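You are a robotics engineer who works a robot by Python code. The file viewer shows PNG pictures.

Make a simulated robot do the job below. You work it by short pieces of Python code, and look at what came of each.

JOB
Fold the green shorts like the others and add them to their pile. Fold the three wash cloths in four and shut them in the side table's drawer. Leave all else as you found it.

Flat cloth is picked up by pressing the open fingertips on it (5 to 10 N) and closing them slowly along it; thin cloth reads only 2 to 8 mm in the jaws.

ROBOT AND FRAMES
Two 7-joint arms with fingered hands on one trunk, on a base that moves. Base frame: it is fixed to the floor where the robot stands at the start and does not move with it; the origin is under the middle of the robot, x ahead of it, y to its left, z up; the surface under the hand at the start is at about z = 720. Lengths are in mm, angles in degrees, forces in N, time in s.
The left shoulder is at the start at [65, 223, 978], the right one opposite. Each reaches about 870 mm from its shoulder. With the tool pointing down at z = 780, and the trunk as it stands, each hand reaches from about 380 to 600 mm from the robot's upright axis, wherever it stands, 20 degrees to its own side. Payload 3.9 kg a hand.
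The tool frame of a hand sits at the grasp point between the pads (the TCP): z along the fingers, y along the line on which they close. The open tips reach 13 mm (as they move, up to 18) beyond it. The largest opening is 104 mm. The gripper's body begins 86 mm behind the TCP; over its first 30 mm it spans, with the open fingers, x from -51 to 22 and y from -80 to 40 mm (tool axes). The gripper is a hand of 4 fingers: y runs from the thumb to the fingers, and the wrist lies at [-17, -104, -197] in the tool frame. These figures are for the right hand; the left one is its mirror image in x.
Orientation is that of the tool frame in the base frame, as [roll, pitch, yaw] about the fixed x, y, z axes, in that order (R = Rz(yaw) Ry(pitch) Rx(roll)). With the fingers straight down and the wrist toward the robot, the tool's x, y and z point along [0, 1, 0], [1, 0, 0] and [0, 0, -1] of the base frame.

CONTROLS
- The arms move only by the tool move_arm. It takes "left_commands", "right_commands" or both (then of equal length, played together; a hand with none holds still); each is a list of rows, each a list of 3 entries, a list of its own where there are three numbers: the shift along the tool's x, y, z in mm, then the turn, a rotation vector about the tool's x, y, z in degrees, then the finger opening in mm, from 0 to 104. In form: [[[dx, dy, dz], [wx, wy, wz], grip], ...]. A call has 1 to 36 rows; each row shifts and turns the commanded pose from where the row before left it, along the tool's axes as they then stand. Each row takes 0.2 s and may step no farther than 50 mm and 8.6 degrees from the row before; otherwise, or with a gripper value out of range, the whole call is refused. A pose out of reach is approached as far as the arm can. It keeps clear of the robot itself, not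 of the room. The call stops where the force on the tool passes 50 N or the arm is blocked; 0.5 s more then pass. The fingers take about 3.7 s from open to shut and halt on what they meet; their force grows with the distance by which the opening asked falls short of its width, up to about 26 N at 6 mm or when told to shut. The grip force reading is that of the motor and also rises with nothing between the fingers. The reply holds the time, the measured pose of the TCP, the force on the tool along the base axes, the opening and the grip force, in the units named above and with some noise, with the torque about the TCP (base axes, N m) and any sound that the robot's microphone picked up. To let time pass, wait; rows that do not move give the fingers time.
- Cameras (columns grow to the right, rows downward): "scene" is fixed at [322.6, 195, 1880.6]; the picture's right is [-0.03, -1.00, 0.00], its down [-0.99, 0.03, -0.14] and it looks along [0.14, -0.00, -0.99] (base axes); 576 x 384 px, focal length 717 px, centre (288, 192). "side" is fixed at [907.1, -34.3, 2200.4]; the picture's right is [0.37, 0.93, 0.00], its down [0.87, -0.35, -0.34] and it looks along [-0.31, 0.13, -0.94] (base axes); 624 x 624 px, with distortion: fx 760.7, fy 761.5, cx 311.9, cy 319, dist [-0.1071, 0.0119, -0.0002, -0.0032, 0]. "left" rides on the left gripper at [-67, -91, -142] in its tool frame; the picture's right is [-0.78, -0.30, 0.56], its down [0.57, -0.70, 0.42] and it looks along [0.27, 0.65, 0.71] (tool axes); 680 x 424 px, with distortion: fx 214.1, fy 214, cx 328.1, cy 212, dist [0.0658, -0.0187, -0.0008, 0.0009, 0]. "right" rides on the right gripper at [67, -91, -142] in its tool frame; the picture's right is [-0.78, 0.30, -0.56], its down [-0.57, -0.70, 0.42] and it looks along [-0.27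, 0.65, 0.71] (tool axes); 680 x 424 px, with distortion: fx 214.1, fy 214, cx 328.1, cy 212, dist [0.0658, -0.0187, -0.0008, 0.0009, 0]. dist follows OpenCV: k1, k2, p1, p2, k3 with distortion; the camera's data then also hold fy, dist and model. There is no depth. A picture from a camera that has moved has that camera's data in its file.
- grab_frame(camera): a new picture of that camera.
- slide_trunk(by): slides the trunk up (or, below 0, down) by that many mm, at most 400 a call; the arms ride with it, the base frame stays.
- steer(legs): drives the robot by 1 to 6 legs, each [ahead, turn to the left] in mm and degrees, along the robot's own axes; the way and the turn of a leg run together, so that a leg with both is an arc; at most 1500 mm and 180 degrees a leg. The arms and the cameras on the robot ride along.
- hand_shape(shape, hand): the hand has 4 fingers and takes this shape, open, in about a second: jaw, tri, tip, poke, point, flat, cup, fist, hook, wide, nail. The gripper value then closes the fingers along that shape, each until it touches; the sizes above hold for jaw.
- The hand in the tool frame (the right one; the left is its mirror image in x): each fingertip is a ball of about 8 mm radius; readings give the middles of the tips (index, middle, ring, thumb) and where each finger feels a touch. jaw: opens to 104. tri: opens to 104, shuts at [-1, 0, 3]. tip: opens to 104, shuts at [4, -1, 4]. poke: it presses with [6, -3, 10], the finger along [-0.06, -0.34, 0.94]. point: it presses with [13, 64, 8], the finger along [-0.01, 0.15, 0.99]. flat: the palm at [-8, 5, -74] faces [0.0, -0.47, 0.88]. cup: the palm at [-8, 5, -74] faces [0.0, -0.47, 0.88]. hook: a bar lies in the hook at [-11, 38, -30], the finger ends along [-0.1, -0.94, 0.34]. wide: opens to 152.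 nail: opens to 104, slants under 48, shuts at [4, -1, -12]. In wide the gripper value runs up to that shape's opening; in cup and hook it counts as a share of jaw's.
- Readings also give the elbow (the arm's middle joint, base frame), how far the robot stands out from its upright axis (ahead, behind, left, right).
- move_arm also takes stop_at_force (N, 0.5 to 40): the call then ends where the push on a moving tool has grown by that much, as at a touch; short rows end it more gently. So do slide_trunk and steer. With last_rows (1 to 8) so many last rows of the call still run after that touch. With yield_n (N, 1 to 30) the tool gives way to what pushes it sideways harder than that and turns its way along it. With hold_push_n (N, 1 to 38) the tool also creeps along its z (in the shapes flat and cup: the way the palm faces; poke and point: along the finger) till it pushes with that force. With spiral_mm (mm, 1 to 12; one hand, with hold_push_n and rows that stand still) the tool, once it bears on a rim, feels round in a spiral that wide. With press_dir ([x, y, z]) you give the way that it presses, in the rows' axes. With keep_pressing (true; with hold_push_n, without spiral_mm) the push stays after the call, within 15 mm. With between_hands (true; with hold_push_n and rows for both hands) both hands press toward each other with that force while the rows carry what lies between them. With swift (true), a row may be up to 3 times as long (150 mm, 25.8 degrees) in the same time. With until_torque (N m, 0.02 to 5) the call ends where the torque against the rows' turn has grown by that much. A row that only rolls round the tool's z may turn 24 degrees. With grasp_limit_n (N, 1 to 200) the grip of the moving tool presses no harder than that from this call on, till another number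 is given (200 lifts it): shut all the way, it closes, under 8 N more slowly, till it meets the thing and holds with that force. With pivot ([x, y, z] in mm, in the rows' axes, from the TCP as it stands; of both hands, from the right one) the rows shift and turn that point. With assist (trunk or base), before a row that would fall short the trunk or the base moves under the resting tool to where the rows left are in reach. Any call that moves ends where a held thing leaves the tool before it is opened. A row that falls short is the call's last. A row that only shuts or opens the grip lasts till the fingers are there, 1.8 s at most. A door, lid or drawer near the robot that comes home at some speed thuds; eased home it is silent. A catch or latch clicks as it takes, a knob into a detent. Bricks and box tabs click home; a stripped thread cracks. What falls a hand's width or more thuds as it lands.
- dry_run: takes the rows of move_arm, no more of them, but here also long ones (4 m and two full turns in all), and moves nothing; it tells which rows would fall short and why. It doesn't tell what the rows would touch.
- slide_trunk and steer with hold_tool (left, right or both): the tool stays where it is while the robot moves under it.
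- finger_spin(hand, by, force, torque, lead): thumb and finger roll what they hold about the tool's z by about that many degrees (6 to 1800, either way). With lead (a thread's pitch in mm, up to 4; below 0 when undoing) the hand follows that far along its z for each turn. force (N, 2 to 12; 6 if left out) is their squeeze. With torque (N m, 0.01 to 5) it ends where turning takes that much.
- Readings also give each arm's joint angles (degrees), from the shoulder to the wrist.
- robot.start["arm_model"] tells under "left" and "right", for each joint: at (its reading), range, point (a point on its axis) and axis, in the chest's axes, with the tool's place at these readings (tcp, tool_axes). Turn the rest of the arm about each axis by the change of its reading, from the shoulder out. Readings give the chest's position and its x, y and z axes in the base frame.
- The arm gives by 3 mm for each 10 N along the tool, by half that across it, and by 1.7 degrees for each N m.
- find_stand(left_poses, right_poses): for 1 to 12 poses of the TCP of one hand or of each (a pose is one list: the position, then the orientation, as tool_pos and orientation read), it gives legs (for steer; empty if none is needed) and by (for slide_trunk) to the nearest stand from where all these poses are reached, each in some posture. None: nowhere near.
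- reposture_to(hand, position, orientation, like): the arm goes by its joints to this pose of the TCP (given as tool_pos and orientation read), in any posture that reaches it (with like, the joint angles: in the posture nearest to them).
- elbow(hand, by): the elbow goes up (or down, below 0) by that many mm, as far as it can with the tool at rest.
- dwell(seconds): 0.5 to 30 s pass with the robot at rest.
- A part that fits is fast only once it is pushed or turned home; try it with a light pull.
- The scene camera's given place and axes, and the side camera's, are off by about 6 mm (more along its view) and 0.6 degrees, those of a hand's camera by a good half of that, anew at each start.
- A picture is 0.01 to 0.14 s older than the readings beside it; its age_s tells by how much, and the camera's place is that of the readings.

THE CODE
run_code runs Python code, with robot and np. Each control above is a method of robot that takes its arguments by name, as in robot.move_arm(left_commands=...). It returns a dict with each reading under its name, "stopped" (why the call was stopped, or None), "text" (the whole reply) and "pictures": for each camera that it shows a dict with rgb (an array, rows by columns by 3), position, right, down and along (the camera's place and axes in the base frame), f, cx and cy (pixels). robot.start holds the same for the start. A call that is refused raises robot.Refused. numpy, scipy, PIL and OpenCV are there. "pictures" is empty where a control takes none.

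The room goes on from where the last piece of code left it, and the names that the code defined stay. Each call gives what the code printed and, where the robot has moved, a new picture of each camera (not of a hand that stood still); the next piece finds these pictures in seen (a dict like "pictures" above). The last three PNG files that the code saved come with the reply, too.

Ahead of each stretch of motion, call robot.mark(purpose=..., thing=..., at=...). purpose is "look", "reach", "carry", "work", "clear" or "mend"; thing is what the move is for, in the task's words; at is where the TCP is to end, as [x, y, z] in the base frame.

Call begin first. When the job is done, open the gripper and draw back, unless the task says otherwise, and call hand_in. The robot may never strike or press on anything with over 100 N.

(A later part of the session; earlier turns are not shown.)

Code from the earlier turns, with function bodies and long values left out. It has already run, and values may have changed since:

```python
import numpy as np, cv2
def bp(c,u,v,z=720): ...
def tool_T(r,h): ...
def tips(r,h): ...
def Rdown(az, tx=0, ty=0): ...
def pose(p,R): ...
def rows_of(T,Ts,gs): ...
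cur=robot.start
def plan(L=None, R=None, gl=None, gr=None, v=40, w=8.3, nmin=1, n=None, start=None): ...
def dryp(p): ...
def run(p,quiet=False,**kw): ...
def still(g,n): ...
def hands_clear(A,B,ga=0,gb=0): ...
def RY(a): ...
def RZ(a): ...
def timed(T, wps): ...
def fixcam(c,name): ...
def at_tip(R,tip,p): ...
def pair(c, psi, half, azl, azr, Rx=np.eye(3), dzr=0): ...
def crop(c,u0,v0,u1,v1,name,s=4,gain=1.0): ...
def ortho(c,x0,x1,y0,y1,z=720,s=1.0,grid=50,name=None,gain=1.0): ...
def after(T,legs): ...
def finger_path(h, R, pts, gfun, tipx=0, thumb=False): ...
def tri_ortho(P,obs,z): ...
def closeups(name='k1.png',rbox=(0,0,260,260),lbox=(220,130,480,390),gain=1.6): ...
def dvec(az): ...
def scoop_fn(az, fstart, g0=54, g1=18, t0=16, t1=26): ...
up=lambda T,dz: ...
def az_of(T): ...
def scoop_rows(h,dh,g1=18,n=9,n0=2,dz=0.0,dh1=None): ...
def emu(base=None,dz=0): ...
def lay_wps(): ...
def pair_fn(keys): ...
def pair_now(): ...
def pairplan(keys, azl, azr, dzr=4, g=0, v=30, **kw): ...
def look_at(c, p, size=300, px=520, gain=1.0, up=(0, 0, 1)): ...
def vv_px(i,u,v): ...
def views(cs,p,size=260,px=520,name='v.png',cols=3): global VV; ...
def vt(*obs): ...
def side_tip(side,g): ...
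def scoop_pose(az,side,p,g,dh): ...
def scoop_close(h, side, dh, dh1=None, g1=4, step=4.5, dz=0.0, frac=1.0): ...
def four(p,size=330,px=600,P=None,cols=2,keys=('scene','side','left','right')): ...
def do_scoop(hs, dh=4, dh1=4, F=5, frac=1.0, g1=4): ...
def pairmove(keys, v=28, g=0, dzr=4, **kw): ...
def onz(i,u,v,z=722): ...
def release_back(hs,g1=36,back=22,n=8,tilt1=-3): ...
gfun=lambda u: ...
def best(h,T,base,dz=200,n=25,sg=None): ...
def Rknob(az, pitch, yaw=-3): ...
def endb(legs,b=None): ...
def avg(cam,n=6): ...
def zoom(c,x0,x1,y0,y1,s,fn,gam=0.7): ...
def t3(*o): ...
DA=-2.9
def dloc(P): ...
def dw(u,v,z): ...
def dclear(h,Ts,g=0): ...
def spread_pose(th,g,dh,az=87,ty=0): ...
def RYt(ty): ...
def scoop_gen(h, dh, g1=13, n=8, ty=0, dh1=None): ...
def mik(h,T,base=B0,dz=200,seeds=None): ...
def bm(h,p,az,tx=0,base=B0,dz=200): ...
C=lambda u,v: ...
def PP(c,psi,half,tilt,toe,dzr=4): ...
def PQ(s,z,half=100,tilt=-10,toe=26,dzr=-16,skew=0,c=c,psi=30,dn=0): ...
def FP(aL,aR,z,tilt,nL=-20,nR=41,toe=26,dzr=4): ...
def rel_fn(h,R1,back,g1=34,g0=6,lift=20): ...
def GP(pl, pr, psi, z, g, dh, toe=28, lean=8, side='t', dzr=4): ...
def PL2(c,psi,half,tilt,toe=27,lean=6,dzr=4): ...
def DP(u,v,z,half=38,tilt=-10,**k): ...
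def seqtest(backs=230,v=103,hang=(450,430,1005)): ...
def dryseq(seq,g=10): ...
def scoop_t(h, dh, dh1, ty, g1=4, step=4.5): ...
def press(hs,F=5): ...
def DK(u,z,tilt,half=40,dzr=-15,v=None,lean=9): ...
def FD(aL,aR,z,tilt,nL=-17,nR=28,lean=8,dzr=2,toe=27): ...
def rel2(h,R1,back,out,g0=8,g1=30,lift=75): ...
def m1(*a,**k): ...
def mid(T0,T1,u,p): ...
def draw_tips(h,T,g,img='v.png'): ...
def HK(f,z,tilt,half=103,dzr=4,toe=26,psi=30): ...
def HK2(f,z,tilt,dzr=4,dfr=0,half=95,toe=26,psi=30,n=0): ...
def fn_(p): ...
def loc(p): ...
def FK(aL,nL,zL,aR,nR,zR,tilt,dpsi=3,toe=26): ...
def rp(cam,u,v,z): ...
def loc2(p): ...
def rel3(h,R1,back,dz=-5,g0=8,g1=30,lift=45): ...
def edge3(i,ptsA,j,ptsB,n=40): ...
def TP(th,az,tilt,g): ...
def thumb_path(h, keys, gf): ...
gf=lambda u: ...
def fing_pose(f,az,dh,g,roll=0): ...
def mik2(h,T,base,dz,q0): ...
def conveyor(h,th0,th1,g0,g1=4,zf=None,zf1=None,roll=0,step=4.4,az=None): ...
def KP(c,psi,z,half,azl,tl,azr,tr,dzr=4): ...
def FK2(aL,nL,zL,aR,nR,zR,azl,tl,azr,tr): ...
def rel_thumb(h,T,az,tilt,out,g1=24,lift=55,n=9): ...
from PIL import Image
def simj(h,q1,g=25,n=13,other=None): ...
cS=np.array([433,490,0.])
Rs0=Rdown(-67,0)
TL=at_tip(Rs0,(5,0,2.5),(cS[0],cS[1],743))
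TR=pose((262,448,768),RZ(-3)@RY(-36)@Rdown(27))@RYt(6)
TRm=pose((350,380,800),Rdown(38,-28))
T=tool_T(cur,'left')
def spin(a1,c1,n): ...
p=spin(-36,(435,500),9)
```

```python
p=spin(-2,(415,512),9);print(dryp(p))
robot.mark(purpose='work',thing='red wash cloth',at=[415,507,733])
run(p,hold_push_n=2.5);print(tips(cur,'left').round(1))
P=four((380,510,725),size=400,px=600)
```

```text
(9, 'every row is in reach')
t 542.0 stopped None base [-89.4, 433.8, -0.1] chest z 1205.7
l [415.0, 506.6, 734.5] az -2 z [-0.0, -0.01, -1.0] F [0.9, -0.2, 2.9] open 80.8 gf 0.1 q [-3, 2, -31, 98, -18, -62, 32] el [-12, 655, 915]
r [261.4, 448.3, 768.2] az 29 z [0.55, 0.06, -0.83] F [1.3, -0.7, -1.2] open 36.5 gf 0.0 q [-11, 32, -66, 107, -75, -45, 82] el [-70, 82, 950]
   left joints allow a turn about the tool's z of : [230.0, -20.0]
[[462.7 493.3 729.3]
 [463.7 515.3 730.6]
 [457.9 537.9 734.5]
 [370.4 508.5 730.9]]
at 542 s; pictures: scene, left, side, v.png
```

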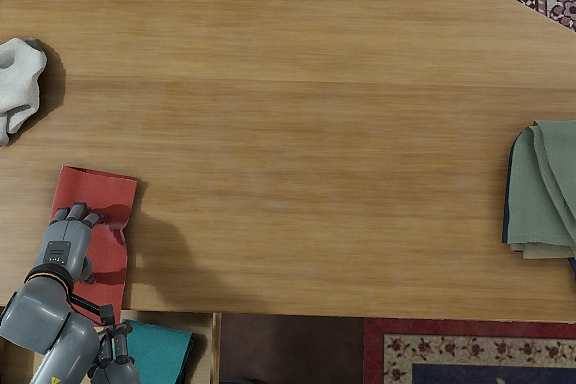

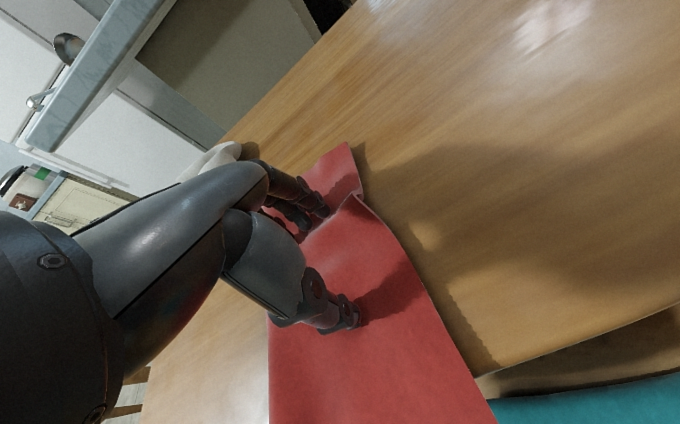

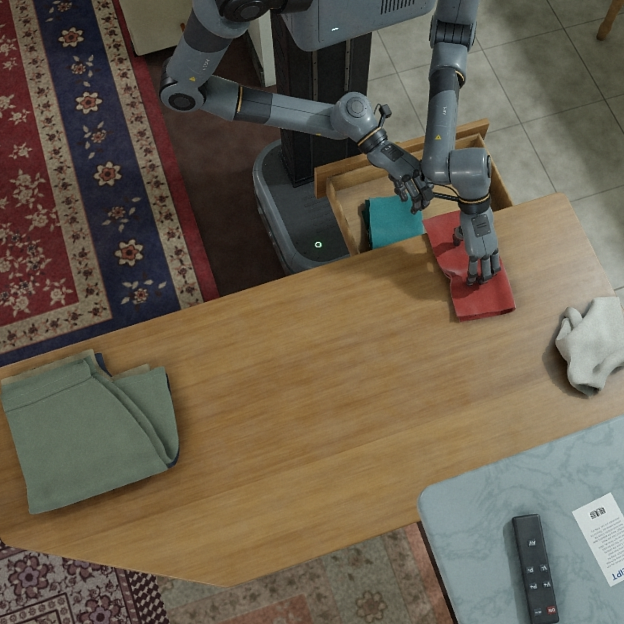

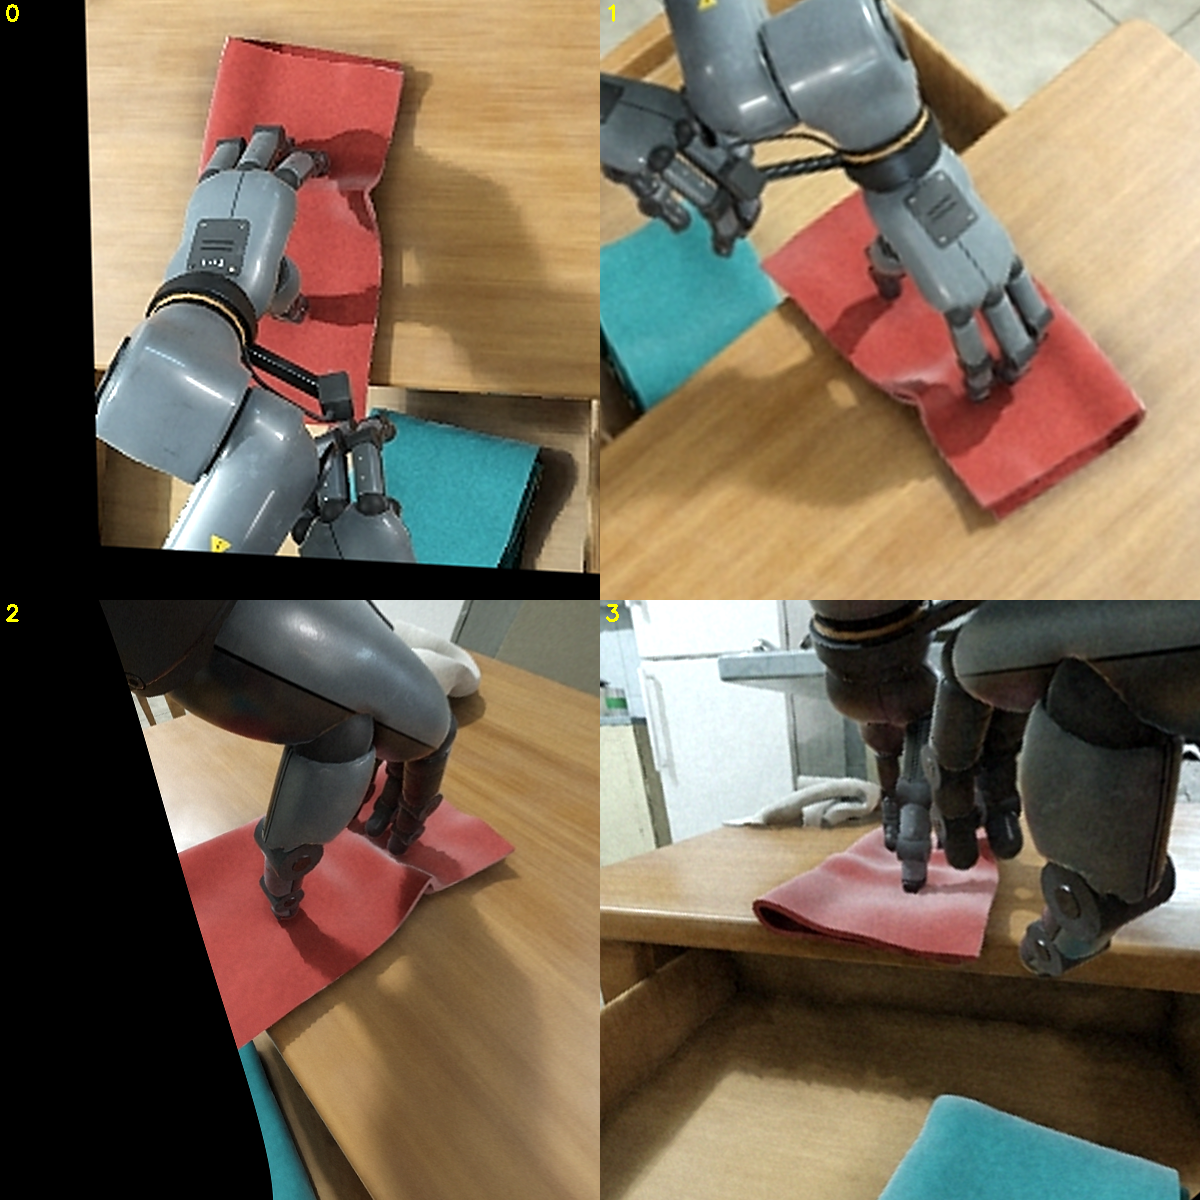

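```python
print(vt((0,363,423),(1,762,263)),vt((0,363,423),(3,980,958)),vt((1,762,263),(3,980,958)))
print(onz(3,755,905,730),onz(3,980,958,727),onz(3,620,915,717),onz(3,1180,960,717))
T=tool_T(cur,'left')
TL=pose((262,556,752),RZ(-3)@RY(-36)@Rdown(-27))@RYt(-6)
W1=pose(T[:3,3]+[-4,1,28],T[:3,:3]);W2=pose((335,545,785),Rdown(-18,-16))
TR=pose((266,462,752),RZ(-3)@RY(-38)@Rdown(27))@RYt(6)
f=timed(T,[(0.2,W1),(0.58,W2),(1,TL)]);g=timed(tool_T(cur,'right'),[(1,TR)])
gl=lambda u:88 if u<0.2 else max(38,88-(u-0.2)/0.7*50)
p=plan(L=f,R=g,gl=gl,gr=38,n=12);print(dryp(p))
print([round(hands_clear(f(u),g(u),gl(u),38)) for u in np.linspace(0,1,9)],dclear('left',[f(u) for u in np.linspace(0.3,1,9)],50))
```

```text
(array([298.7, 463.3, 736.6]), array([1., 1.])) (array([298. , 461.9, 727.5]), array([4.4, 4.4])) (array([295.1, 461.2, 728.8]), array([3.6, 3.6]))
[342.5 594.3 730. ] [296.4 457.7 727. ] [344.  690.8 717. ] [331.2 353.5 717. ]
(12, 'every row is in reach')
[30, 47, 46, 32, 32, 46, 50, 31, 23] {'top': 34, 'rwall': 201, 'lwall': 134, 'front': 124, 'panel': 95}
at 542 s; pictures: scene, side
```

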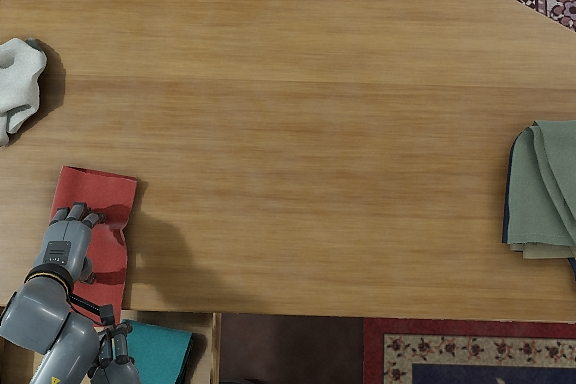

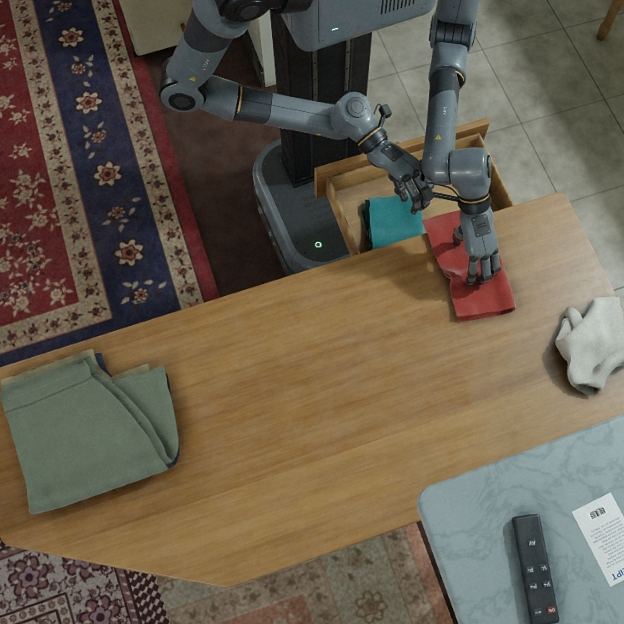

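```python
TL=pose((268,572,748),RZ(-3)@RY(-38)@Rdown(-27))@RYt(-6)
TR=pose((268,470,750),RZ(-3)@RY(-38)@Rdown(27))@RYt(6)
f=timed(T,[(0.2,W1),(0.58,pose((338,552,785),Rdown(-18,-16))),(1,TL)]);g=timed(tool_T(cur,'right'),[(0.5,tool_T(cur,'right')),(1,TR)])
p=plan(L=f,R=g,gl=gl,gr=38,n=12);d=dryp(p);print(d,[round(hands_clear(f(u),g(u),gl(u),38)) for u in np.linspace(0,1,9)])
if 'every' in d[1]:
    robot.mark(purpose='reach',thing='red wash cloth',at=TL[:3,3].round().tolist())
    run(p);print(tips(cur,'left').round(1),tips(cur,'right').round(1))
    P=four((320,520,725),size=260,px=600)
```

```text
(12, 'every row is in reach') [30, 45, 44, 33, 37, 54, 62, 43, 31]
t 544.9 stopped None base [-89.4, 433.8, -0.1] chest z 1206.2
l [267.1, 570.9, 747.4] az -36 z [0.57, -0.12, -0.81] F [1.0, 0.5, -0.3] open 36.2 gf 0.0 q [-44, 19, -26, 112, -33, 8, 20] el [-217, 720, 993]
r [268.4, 469.5, 750.6] az 30 z [0.58, 0.06, -0.81] F [1.0, -0.3, -1.3] open 36.5 gf 0.0 q [-9, 28, -67, 100, -80, -45, 86] el [-59, 103, 939]
   left joints allow a turn about the tool's z of : [210.0, -20.0]
   right joints allow a turn about the tool's z of : [70.0, -150.0]
[[281.9 550.8 756.5]
 [292.3 566.9 760.5]
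 [301.3 585.4 768.3]
 [251.1 583.4 731.2]] [[286.8 489.1 760.5]
 [294.6 470.8 763.8]
 [299.9 451.6 771.9]
 [250.2 457.9 732.1]]
at 545 s; pictures: scene, right, left, side, v.png
```

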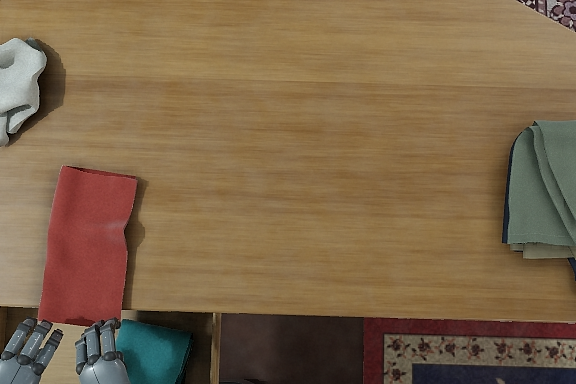

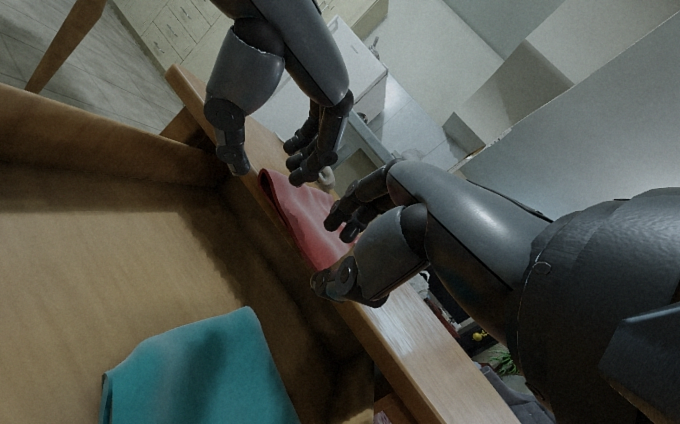

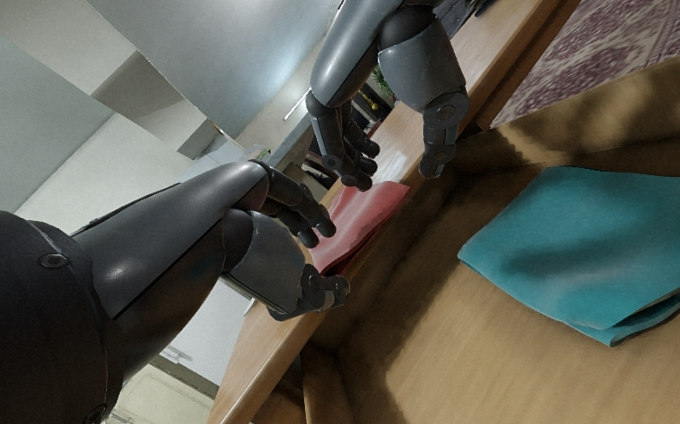

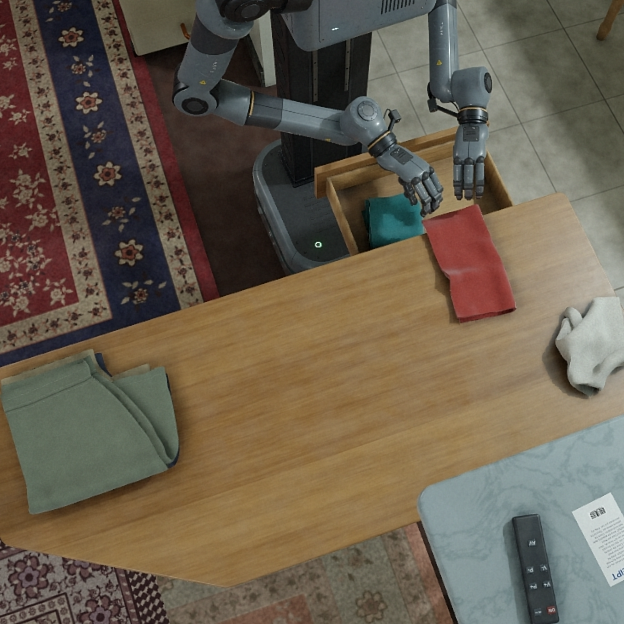

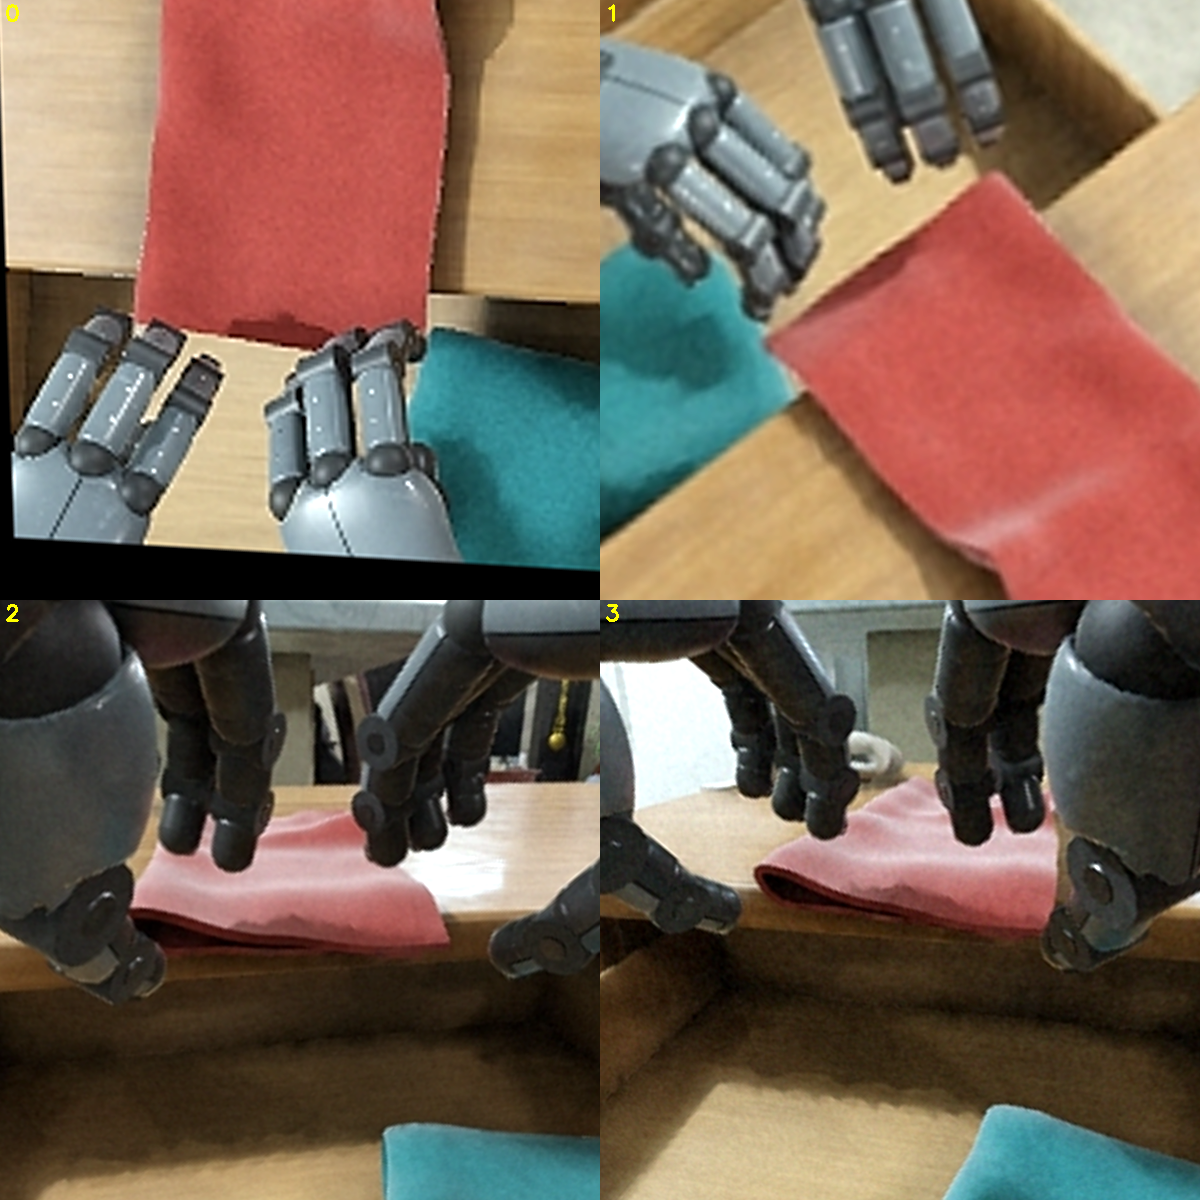

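```python
print('Dn',vt((0,425,358),(1,765,344)),vt((1,765,344),(2,449,944)))
print('FL',vt((0,137,320),(1,996,170)),vt((1,996,170),(3,756,873)),vt((0,137,320),(3,756,873)))
print('Lindex',vt((0,203,372),(1,895,165)),vt((2,232,852),(3,826,818)),tips(cur,'left')[0])
print('Rindex',vt((2,387,845),(3,972,825)),tips(cur,'right')[0])
print('Lthumb',vt((2,140,968),(3,720,912)),tips(cur,'left')[3])
print('Rthumb',vt((2,512,955),(3,1065,945)),tips(cur,'right')[3])
print('edge',onz(0,60,270,715),onz(0,560,300,715),onz(1,700,468,717),onz(1,1100,160,717))
print('lower layer L',onz(2,200,955,719),onz(2,300,948,719),onz(2,440,950,719),'R',onz(3,790,905,719),onz(3,900,920,719),onz(3,1040,940,719))
ed=edge3(2,[(150,908),(230,927),(320,940),(440,943)],3,[(760,867),(830,890),(900,907),(980,922),(1050,934)])
```

```text
Dn (array([295.2, 464. , 724.1]), array([0.7, 0.7])) (array([289.3, 466. , 712. ]), array([1.6, 1.6]))
FL (array([311.4, 586.6, 747.3]), array([0.4, 0.4])) (array([310. , 584.8, 739.2]), array([4.6, 4.6])) (array([312.5, 586. , 737.5]), array([4.3, 4.3]))
Lindex (array([290. , 547.6, 772.4]), array([1.5, 1.5])) (array([309.9, 549.4, 756. ]), array([5.7, 5.7])) [281.9 550.8 756.5]
Rindex (array([297.2, 490.3, 758. ]), array([5.3, 5.3])) [286.8 489.1 760.5]
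Lthumb (array([282. , 585.7, 723.4]), array([6., 6.])) [251.1 583.4 731.2]
Rthumb (array([254.2, 460.1, 728.8]), array([7.2, 7.2])) [250.2 457.9 732.1]
edge [332.9 634.5 715. ] [320.3 407.8 715. ] [316.8 405.1 717. ] [327.3 636.2 717. ]
lower layer L [283.7 565.4 719. ] [281.8 529.  719. ] [268.1 479.4 719. ] R [322.4 571.  719. ] [311.6 518.7 719. ] [298.8 462.  719. ]
(150, 908) [832. 890.] (array([451.2, 588.4, 683.3]), array([0.1, 0.1]))
(230, 927) [962. 919.] (array([744.3, 508.2, 555.5]), array([0.4, 0.4]))
(320, 940) [1050.  934.] (array([701.6, 405.5, 552.3]), array([5.8, 5.8]))
(440, 943) [1028.  930.] (array([291.3, 467.8, 718.6]), array([6.6, 6.6]))
at 545 s; pictures: none, as the robot has not moved
```

```python
def to_view(i,Q):
    c,p,x,y,size,px=VV[i];o=np.array(c['position'],float);z=p-o;dist=np.linalg.norm(z);z=z/dist
    d=np.atleast_2d(Q)-o;d=d*(dist/(d@z))[:,None]+o-p
    return np.c_[d@x*px/size+px/2,d@y*px/size+px/2]
def overlay(Q,cols=2,name='v.png',col=(255,255,0)):
    im=np.array(Image.open('v.png')).copy()
    for i in range(len(VV)):
        px=VV[i][5]
        for u,v in to_view(i,np.array(Q,float)):
            if 0<=u<px and 0<=v<px: cv2.circle(im,(int(u+px*(i%cols)),int(v+px*(i//cols))),3,col,-1)
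    Image.fromarray(im).save(name)
P={k:avg(k,4) for k in('scene','side','left','right')}
four((300,520,735),size=220,px=600,P=P);overlay(np.r_[tips(cur,'left'),tips(cur,'right')])
overlay([(310,586,732),(295,464,724),(326.5,565,717),(322.5,485,717),(320,440,717),(329,610,717)],col=(0,255,255))
```

```text
at 545 s; pictures: v.png
```

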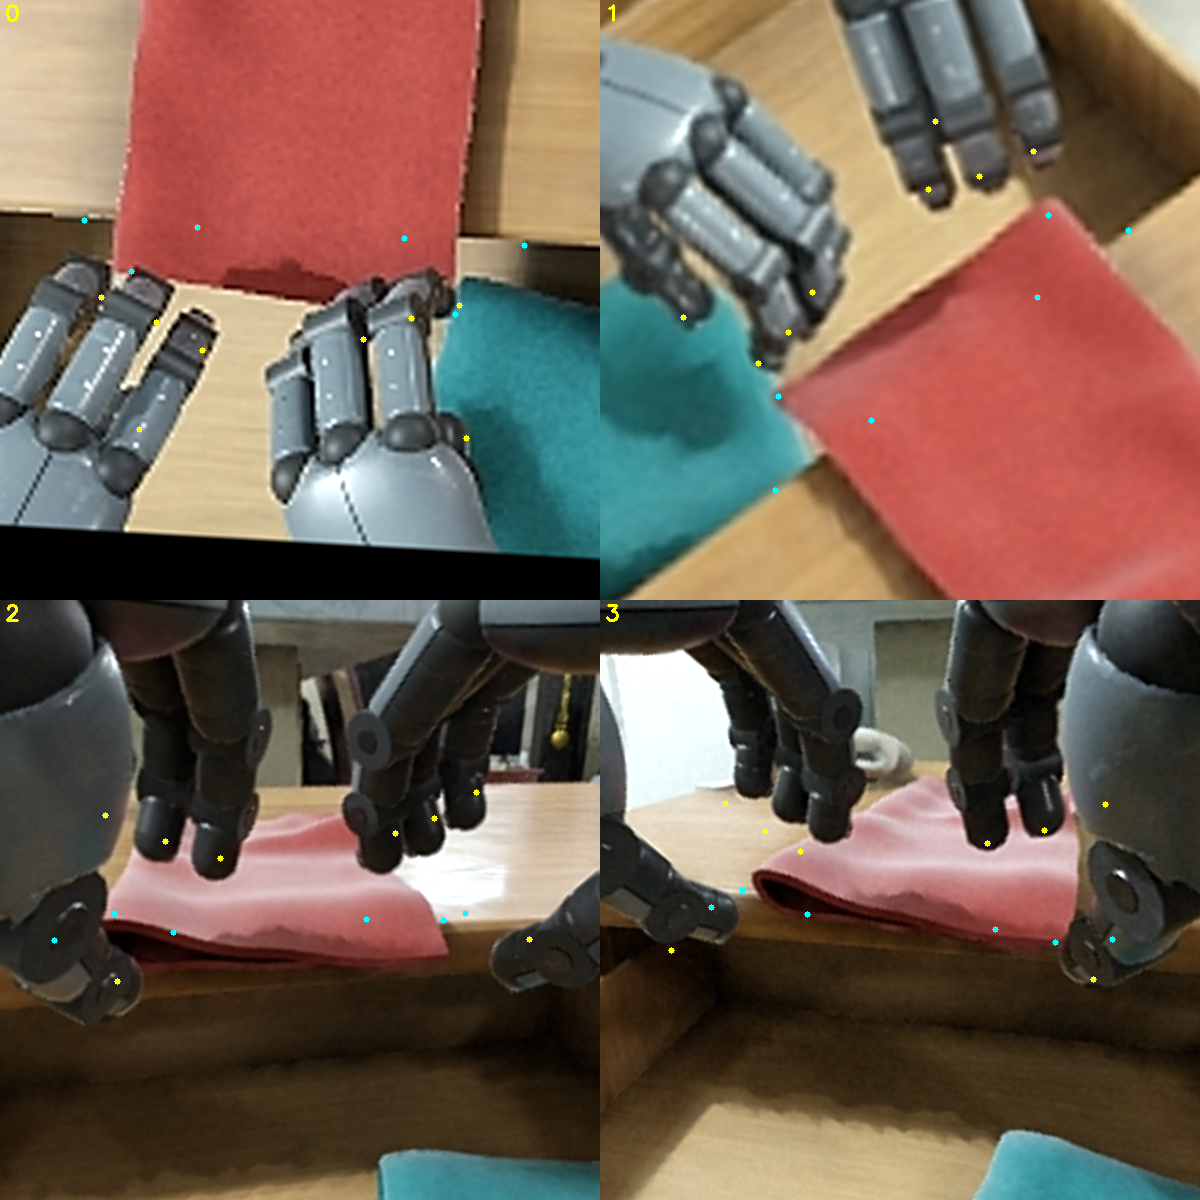

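```python
RL_=Rdown(-32,-45);RR_=Rdown(26,-45)
def FP(R,f,g): return at_tip(R,side_tip('f',g),f)
def th_of(T,g): return T[:3,3]+T[:3,:3]@side_tip('t',g)
g0=46
A1=FP(RL_,(343,559,743),g0);B1=FP(RR_,(343,485,746),g0)
print(th_of(A1,g0).round(1),th_of(B1,g0).round(1),round(hands_clear(A1,B1,g0,g0)),dclear('left',A1,g0),dclear('right',B1,g0))
A0=pose(A1[:3,3]+[-28,1,1],RL_);B0_=pose(B1[:3,3]+[-34,-1,1],RR_)
p=plan(L=timed(tool_T(cur,'left'),[(0.55,A0),(1,A1)]),R=timed(tool_T(cur,'right'),[(0.55,B0_),(1,B1)]),gl=g0,gr=g0,n=9);d=dryp(p);print(d)
if 'every' in d[1]:
    robot.mark(purpose='reach',thing='red wash cloth',at=A1[:3,3].round().tolist())
    run(p);print(tips(cur,'left').round(1),tips(cur,'right').round(1))
    P=four((315,520,722),size=220,px=600)
```

```text
[304.3 583.2 699.5] [302.  465.  702.5] 41 {'top': 10, 'rwall': 231, 'lwall': 61, 'front': 65, 'panel': 42} {'top': 8, 'rwall': 68, 'lwall': 207, 'front': 69, 'panel': 46}
(9, 'every row is in reach')
t 547.2 stopped None base [-89.4, 433.8, -0.1] chest z 1206.2
l [323.0, 572.2, 724.0] az -32 z [0.6, -0.37, -0.71] F [0.5, 0.2, -0.7] open 43.7 gf 0.1 q [-29, 22, -25, 95, -21, 25, 27] el [-147, 748, 957]
r [320.9, 475.1, 726.0] az 26 z [0.63, 0.31, -0.71] F [1.3, -0.2, -0.8] open 44.2 gf 0.0 q [5, 31, -69, 85, -98, -42, 129] el [17, 88, 946]
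   left joints allow a turn about the tool's z of : [280.0, -40.0]
   right joints allow a turn about the tool's z of : [90.0, -150.0]
[[338.6 550.8 742.9]
 [350.2 568.8 742.6]
 [359.  587.9 745.6]
 [306.  582.9 699.9]] [[338.6 495.8 744.7]
 [347.8 476.6 745.6]
 [354.8 455.  747.9]
 [302.6 466.2 701.4]]
at 547 s; pictures: scene, right, left, side, v.png
```

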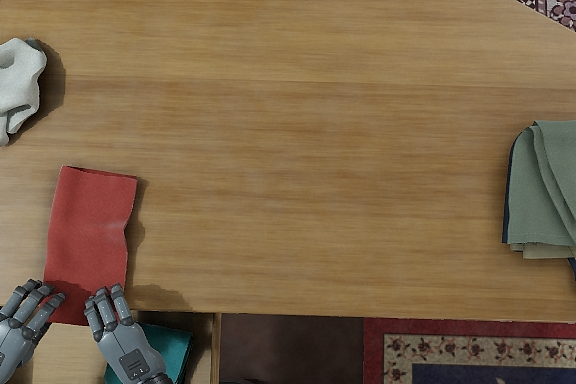

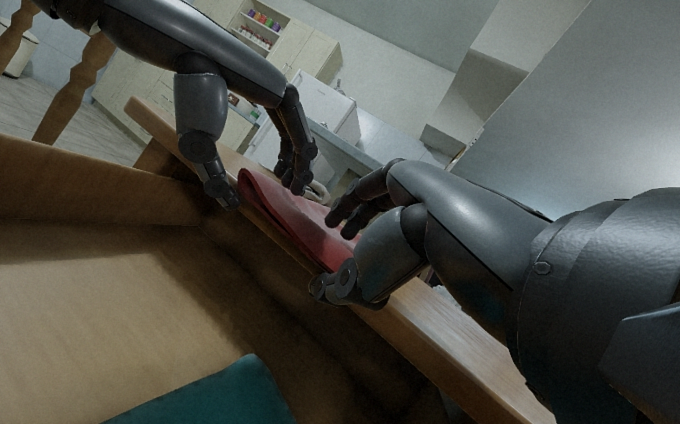

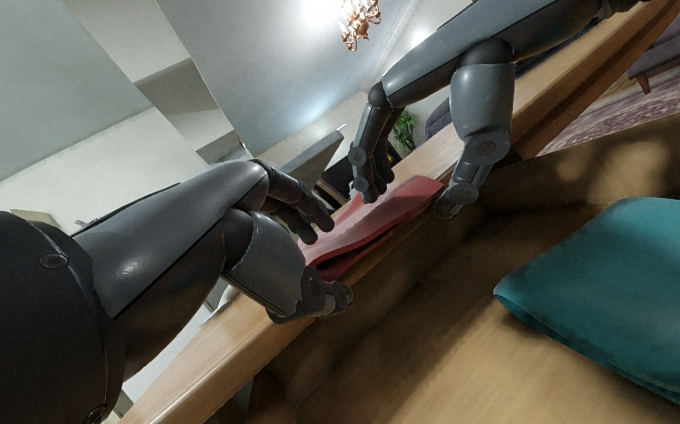

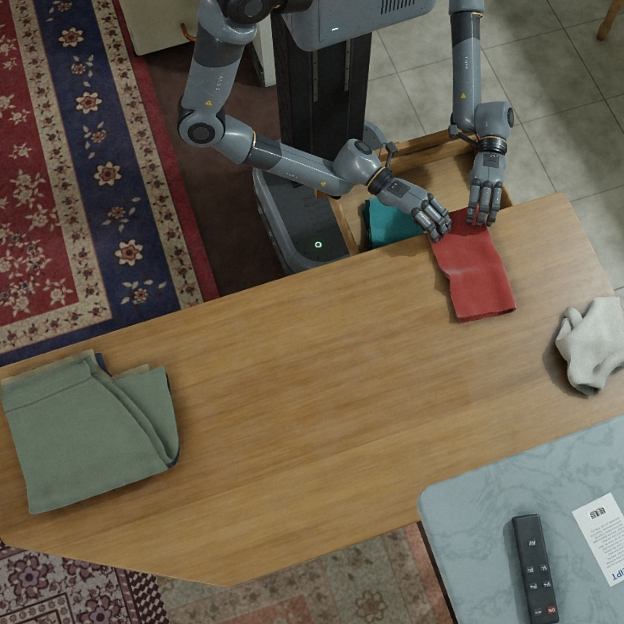

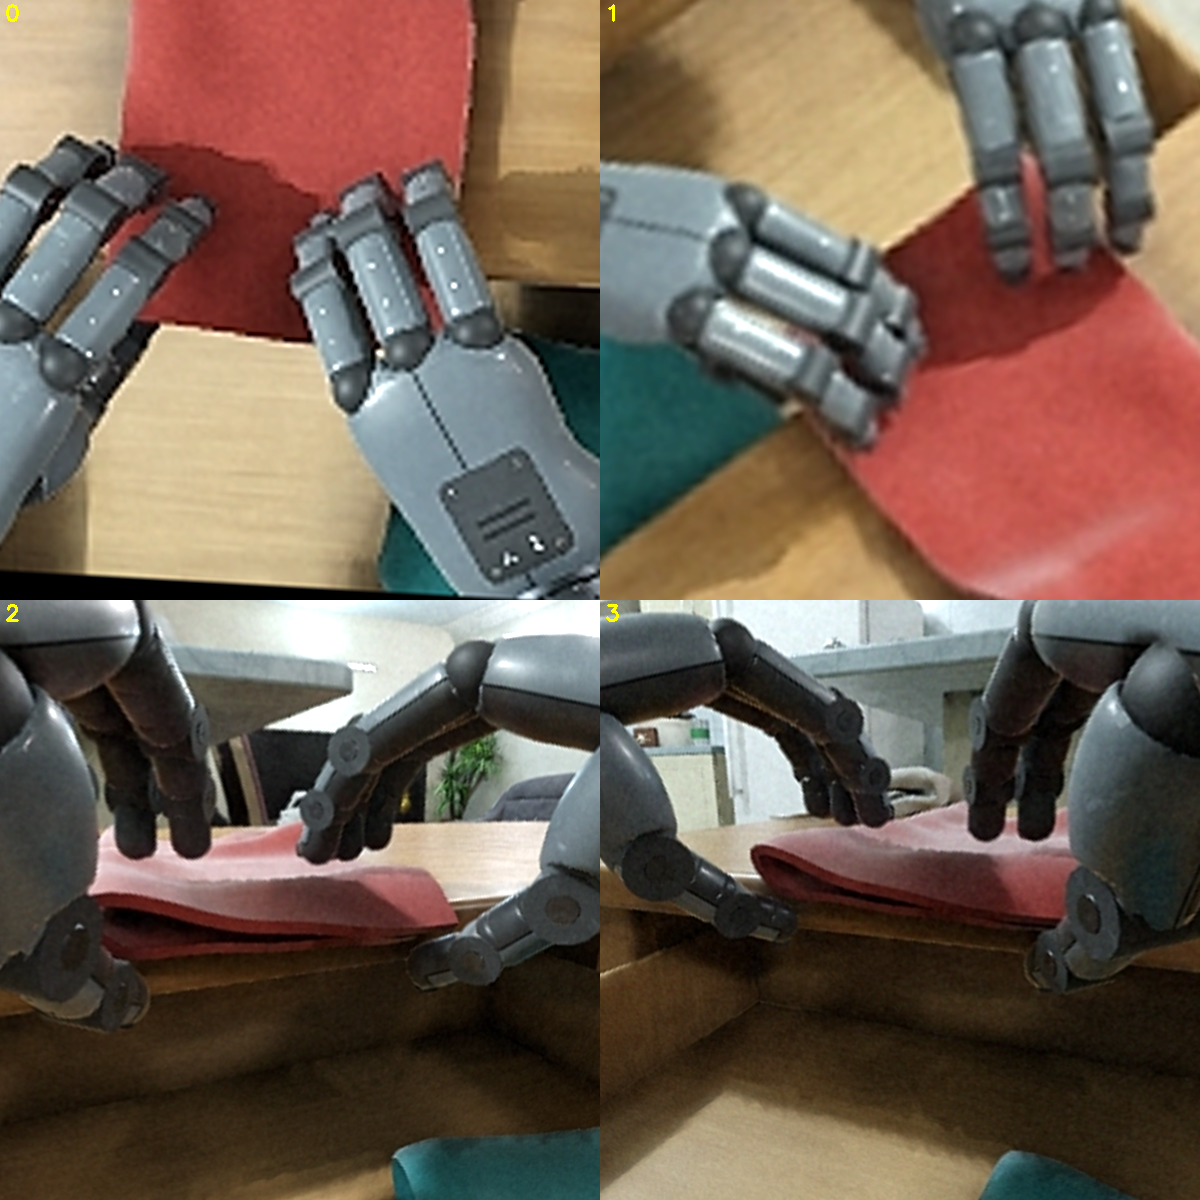

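```python
def edge_close(h,R,keys,g0,n=9):
    gs=np.linspace(g0,4,n+1)[1:];kg=[k[0] for k in keys][::-1];kp=np.array([k[1] for k in keys],float)[::-1]
    Ts=[FP(R,[np.interp(g,kg,kp[:,j]) for j in range(3)],g) for g in gs]
    return rows_of(tool_T(cur,h),Ts,[g if g>=12 else 0 for g in gs])+still(0,5),Ts
rl,TsL=edge_close('left',RL_,[(46,(343,559,743)),(25,(332,559,733)),(4,(320,559,733))],46)
rr,TsR=edge_close('right',RR_,[(46,(343,485,746)),(25,(330,485,735)),(4,(318,485,735))],46)
p={'left_commands':rl,'right_commands':rr};d=dryp(p);print(d)
if 'every' in d[1]:
    robot.mark(purpose='reach',thing='red wash cloth',at=TsL[-1][:3,3].round().tolist())
    run(p);print(tips(cur,'left').round(1),tips(cur,'right').round(1),cur.get('left_touch'),cur.get('right_touch'))
    P=four((315,520,722),size=220,px=600)
```

```text
(14, 'every row is in reach')
t 551.1 stopped None base [-89.4, 433.8, -0.1] chest z 1206.2
l [311.9, 564.3, 728.4] az -32 z [0.6, -0.37, -0.71] F [1.1, 0.4, 0.7] open 10.6 gf 25.8 q [-31, 22, -25, 97, -22, 24, 26] el [-157, 744, 961]
r [308.7, 480.8, 730.1] az 26 z [0.64, 0.31, -0.7] F [2.1, 0.1, 0.8] open 11.7 gf 25.9 q [4, 30, -70, 86, -98, -43, 127] el [9, 90, 944]
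   left_mean force : [1.04, 0.42, 0.56]
   right_mean force : [1.83, 0.04, 0.4]
   left joints allow a turn about the tool's z of : [290.0, -40.0]
   right joints allow a turn about the tool's z of : [90.0, -220.0]
[[317.3 551.  734. ]
 [327.2 567.3 734.8]
 [332.6 586.9 734.7]
 [309.  565.8 727.4]] [[315.5 493.6 738.2]
 [325.2 476.9 736.5]
 [328.8 456.4 735.4]
 [305.6 481.7 728.4]] None None
at 551 s; pictures: scene, right, left, side, v.png
```

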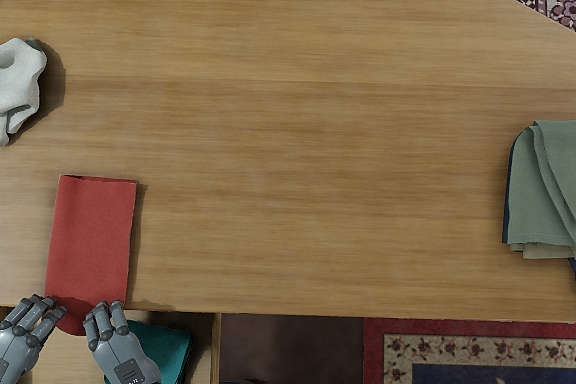

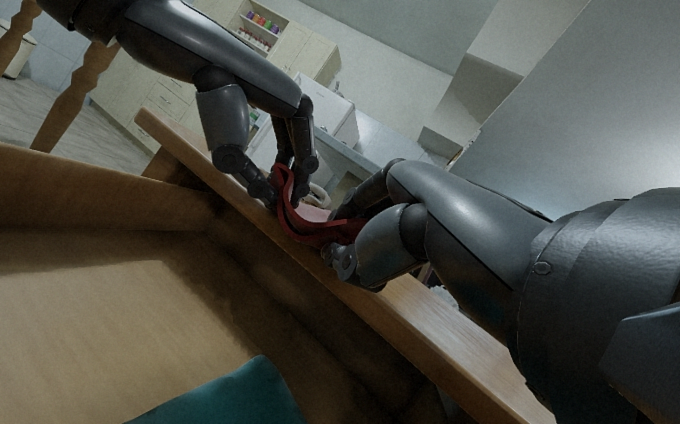

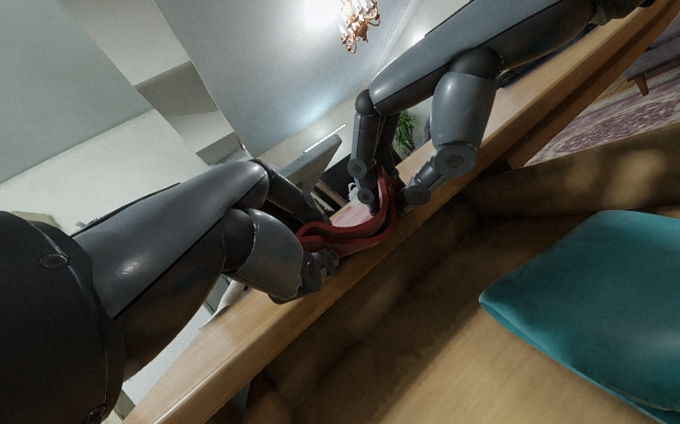

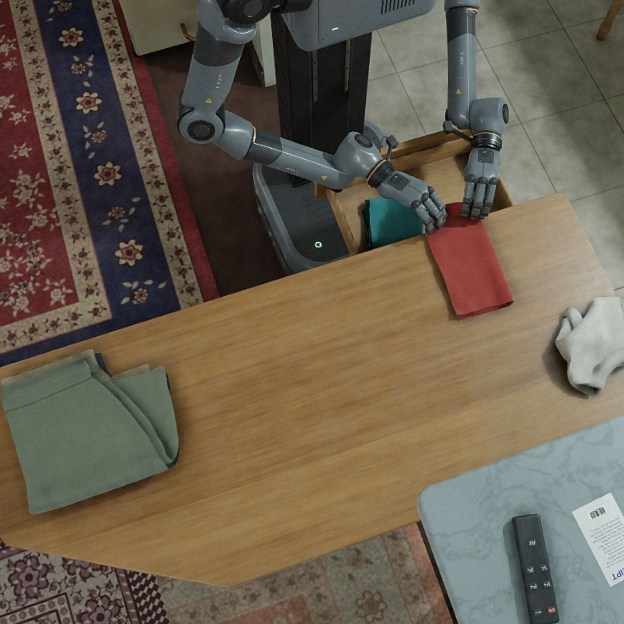

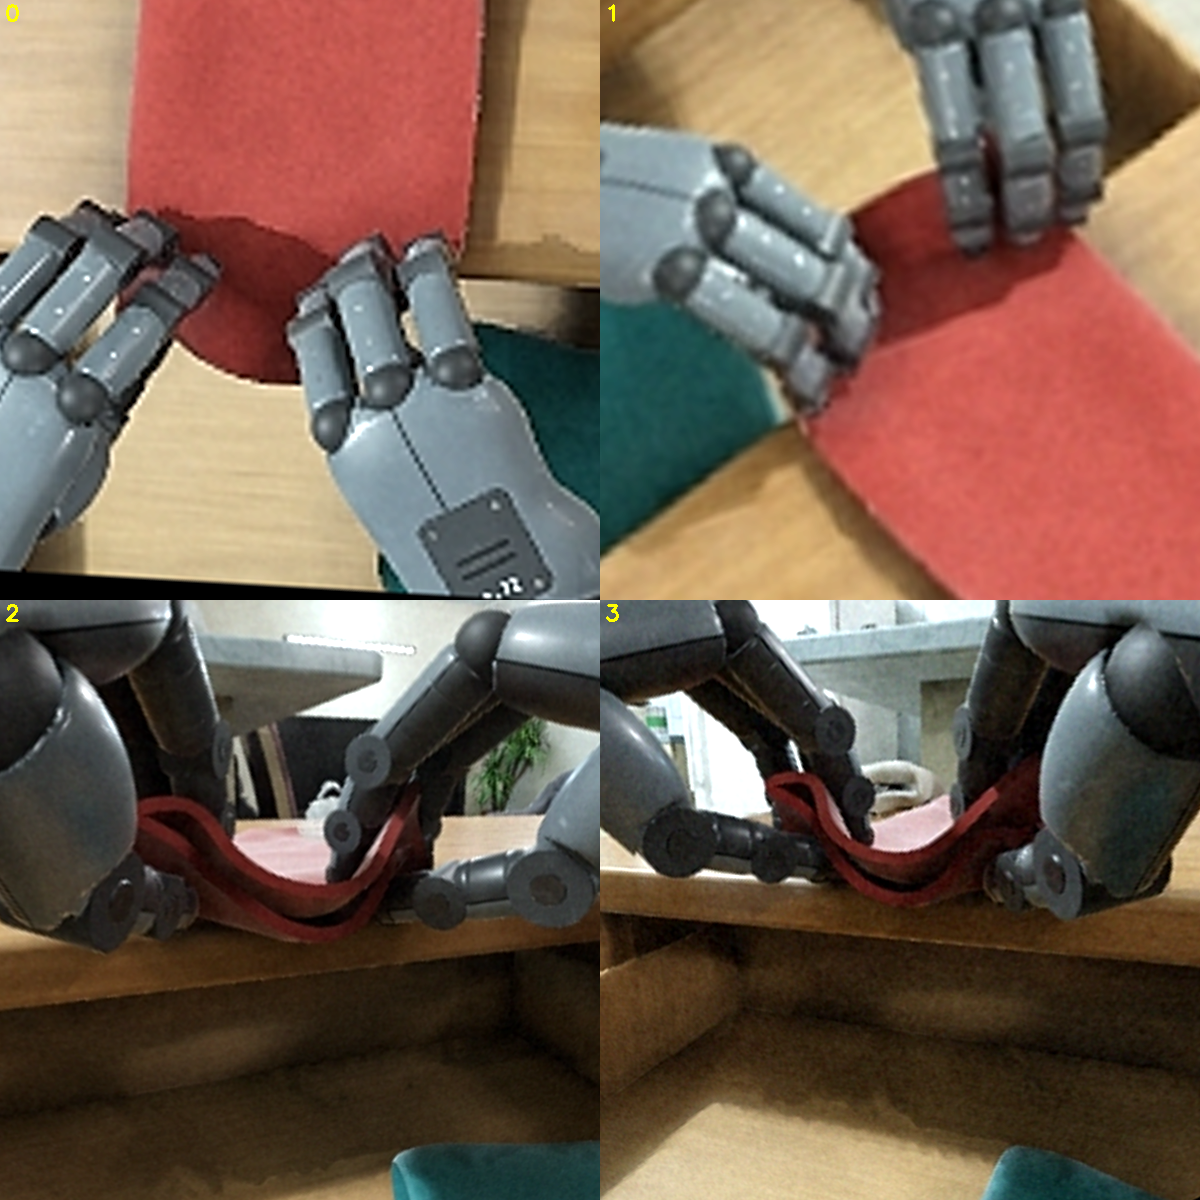

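```python
print(cur['stands out'],cur['trunk travel left (down, up)'])
V0=268
def DQ(u,z,tilt,half=41,dzr=0,lean=8,v=None,toe=28): return PL2(dw(u,V0 if v is None else v,z),DA,half,tilt,toe=toe,lean=lean,dzr=dzr)
keys=[(160,955,-22),(70,880,-10),(45,835,-8),(170,740,-14),(115,668,-10),(80,635,-10)]
for k in keys:
    A,B=DQ(*k);print(k,round(hands_clear(A,B,10,10)),dclear('left',A,10),dclear('right',B,10))
for legs,dz in (([(-150,0)],226),([(-140,10)],226),([(-140,10)],260),([(-140,18)],226),([(-110,15)],250)):
    b=after(np.eye(4),legs)[1];print(np.round(b),dz,[(m1('left',DQ(*k)[0],b,dz),m1('right',DQ(*k)[1],b,dz)) for k in keys])
```

```text
[440.0, 240.0, 370.0, 420.0] [-658.0, 282.0]
(160, 955, -22) 20 {'top': 225, 'rwall': 403, 'lwall': 277, 'front': 309, 'panel': 289} {'top': 225, 'rwall': 348, 'lwall': 307, 'front': 309, 'panel': 289}
(70, 880, -10) 20 {'top': 187, 'rwall': 354, 'lwall': 206, 'front': 207, 'panel': 183} {'top': 187, 'rwall': 286, 'lwall': 239, 'front': 207, 'panel': 183}
(45, 835, -8) 20 {'top': 172, 'rwall': 330, 'lwall': 162, 'front': 158, 'panel': 133} {'top': 172, 'rwall': 255, 'lwall': 202, 'front': 158, 'panel': 133}
(170, 740, -14) 20 {'top': 17, 'rwall': 294, 'lwall': 75, 'front': 156, 'panel': 148} {'top': 17, 'rwall': 208, 'lwall': 140, 'front': 156, 'panel': 148}
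(115, 668, -10) 20 {'top': 47, 'rwall': 281, 'lwall': 30, 'front': 75, 'panel': 67} {'top': 47, 'rwall': 164, 'lwall': 119, 'front': 75, 'panel': 67}
(80, 635, -10) 20 {'top': 83, 'rwall': 278, 'lwall': 26, 'front': 29, 'panel': 21} {'top': 83, 'rwall': 141, 'lwall': 113, 'front': 29, 'panel': 21}
[-239.  434.   -0.] 226 [(20, 32), (14, 29), (18, 32), (51, 46), (56, 41), (60, 39)]
[-229.  422.   10.] 226 [(25, 27), (18, 25), (21, 28), (56, 51), (61, 50), (63, 47)]
[-229.  422.   10.] 260 [(29, 29), (23, 28), (27, 32), (62, 53), (69, 47), (68, 43)]
[-227.  412.   18.] 226 [(22, 23), (16, 22), (17, 25), (48, 48), (51, 54), (68, 52)]
[-198.  420.   15.] 250 [(16, 23), (20, 23), (23, 27), (58, 50), (65, 52), (68, 48)]
at 551 s; pictures: none, as the robot has not moved
```

```python
d=fixcam(avg('side',4),'side')
for uv in[(274,85),(265,87),(138,55),(168,47)]: print(uv,np.round(bp(d,*uv,0)),np.round(bp(d,*uv,700)))
for uv in[(254,175),(283,270),(365,122),(385,150)]: print('base',uv,np.round(bp(d,*uv,230)))
im=d['rgb'][0:300,100:460];Image.fromarray(np.clip(im*1.4,0,255).astype(np.uint8)).resize((1080,900),Image.LANCZOS).save('a.png')
```

```text
(274, 85) [-675.  456.    0.] [-174.  299.  700.]
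(265, 87) [-679.  424.    0.] [-176.  277.  700.]
(138, 55) [-983.   54.    0.] [-383.   25.  700.]
(168, 47) [-975.  164.    0.] [-378.  100.  700.]
base (254, 175) [-231.  234.  230.]
base (283, 270) [ 86. 203. 230.]
base (365, 122) [-279.  614.  230.]
base (385, 150) [-166.  630.  230.]
at 551 s; pictures: a.png
```

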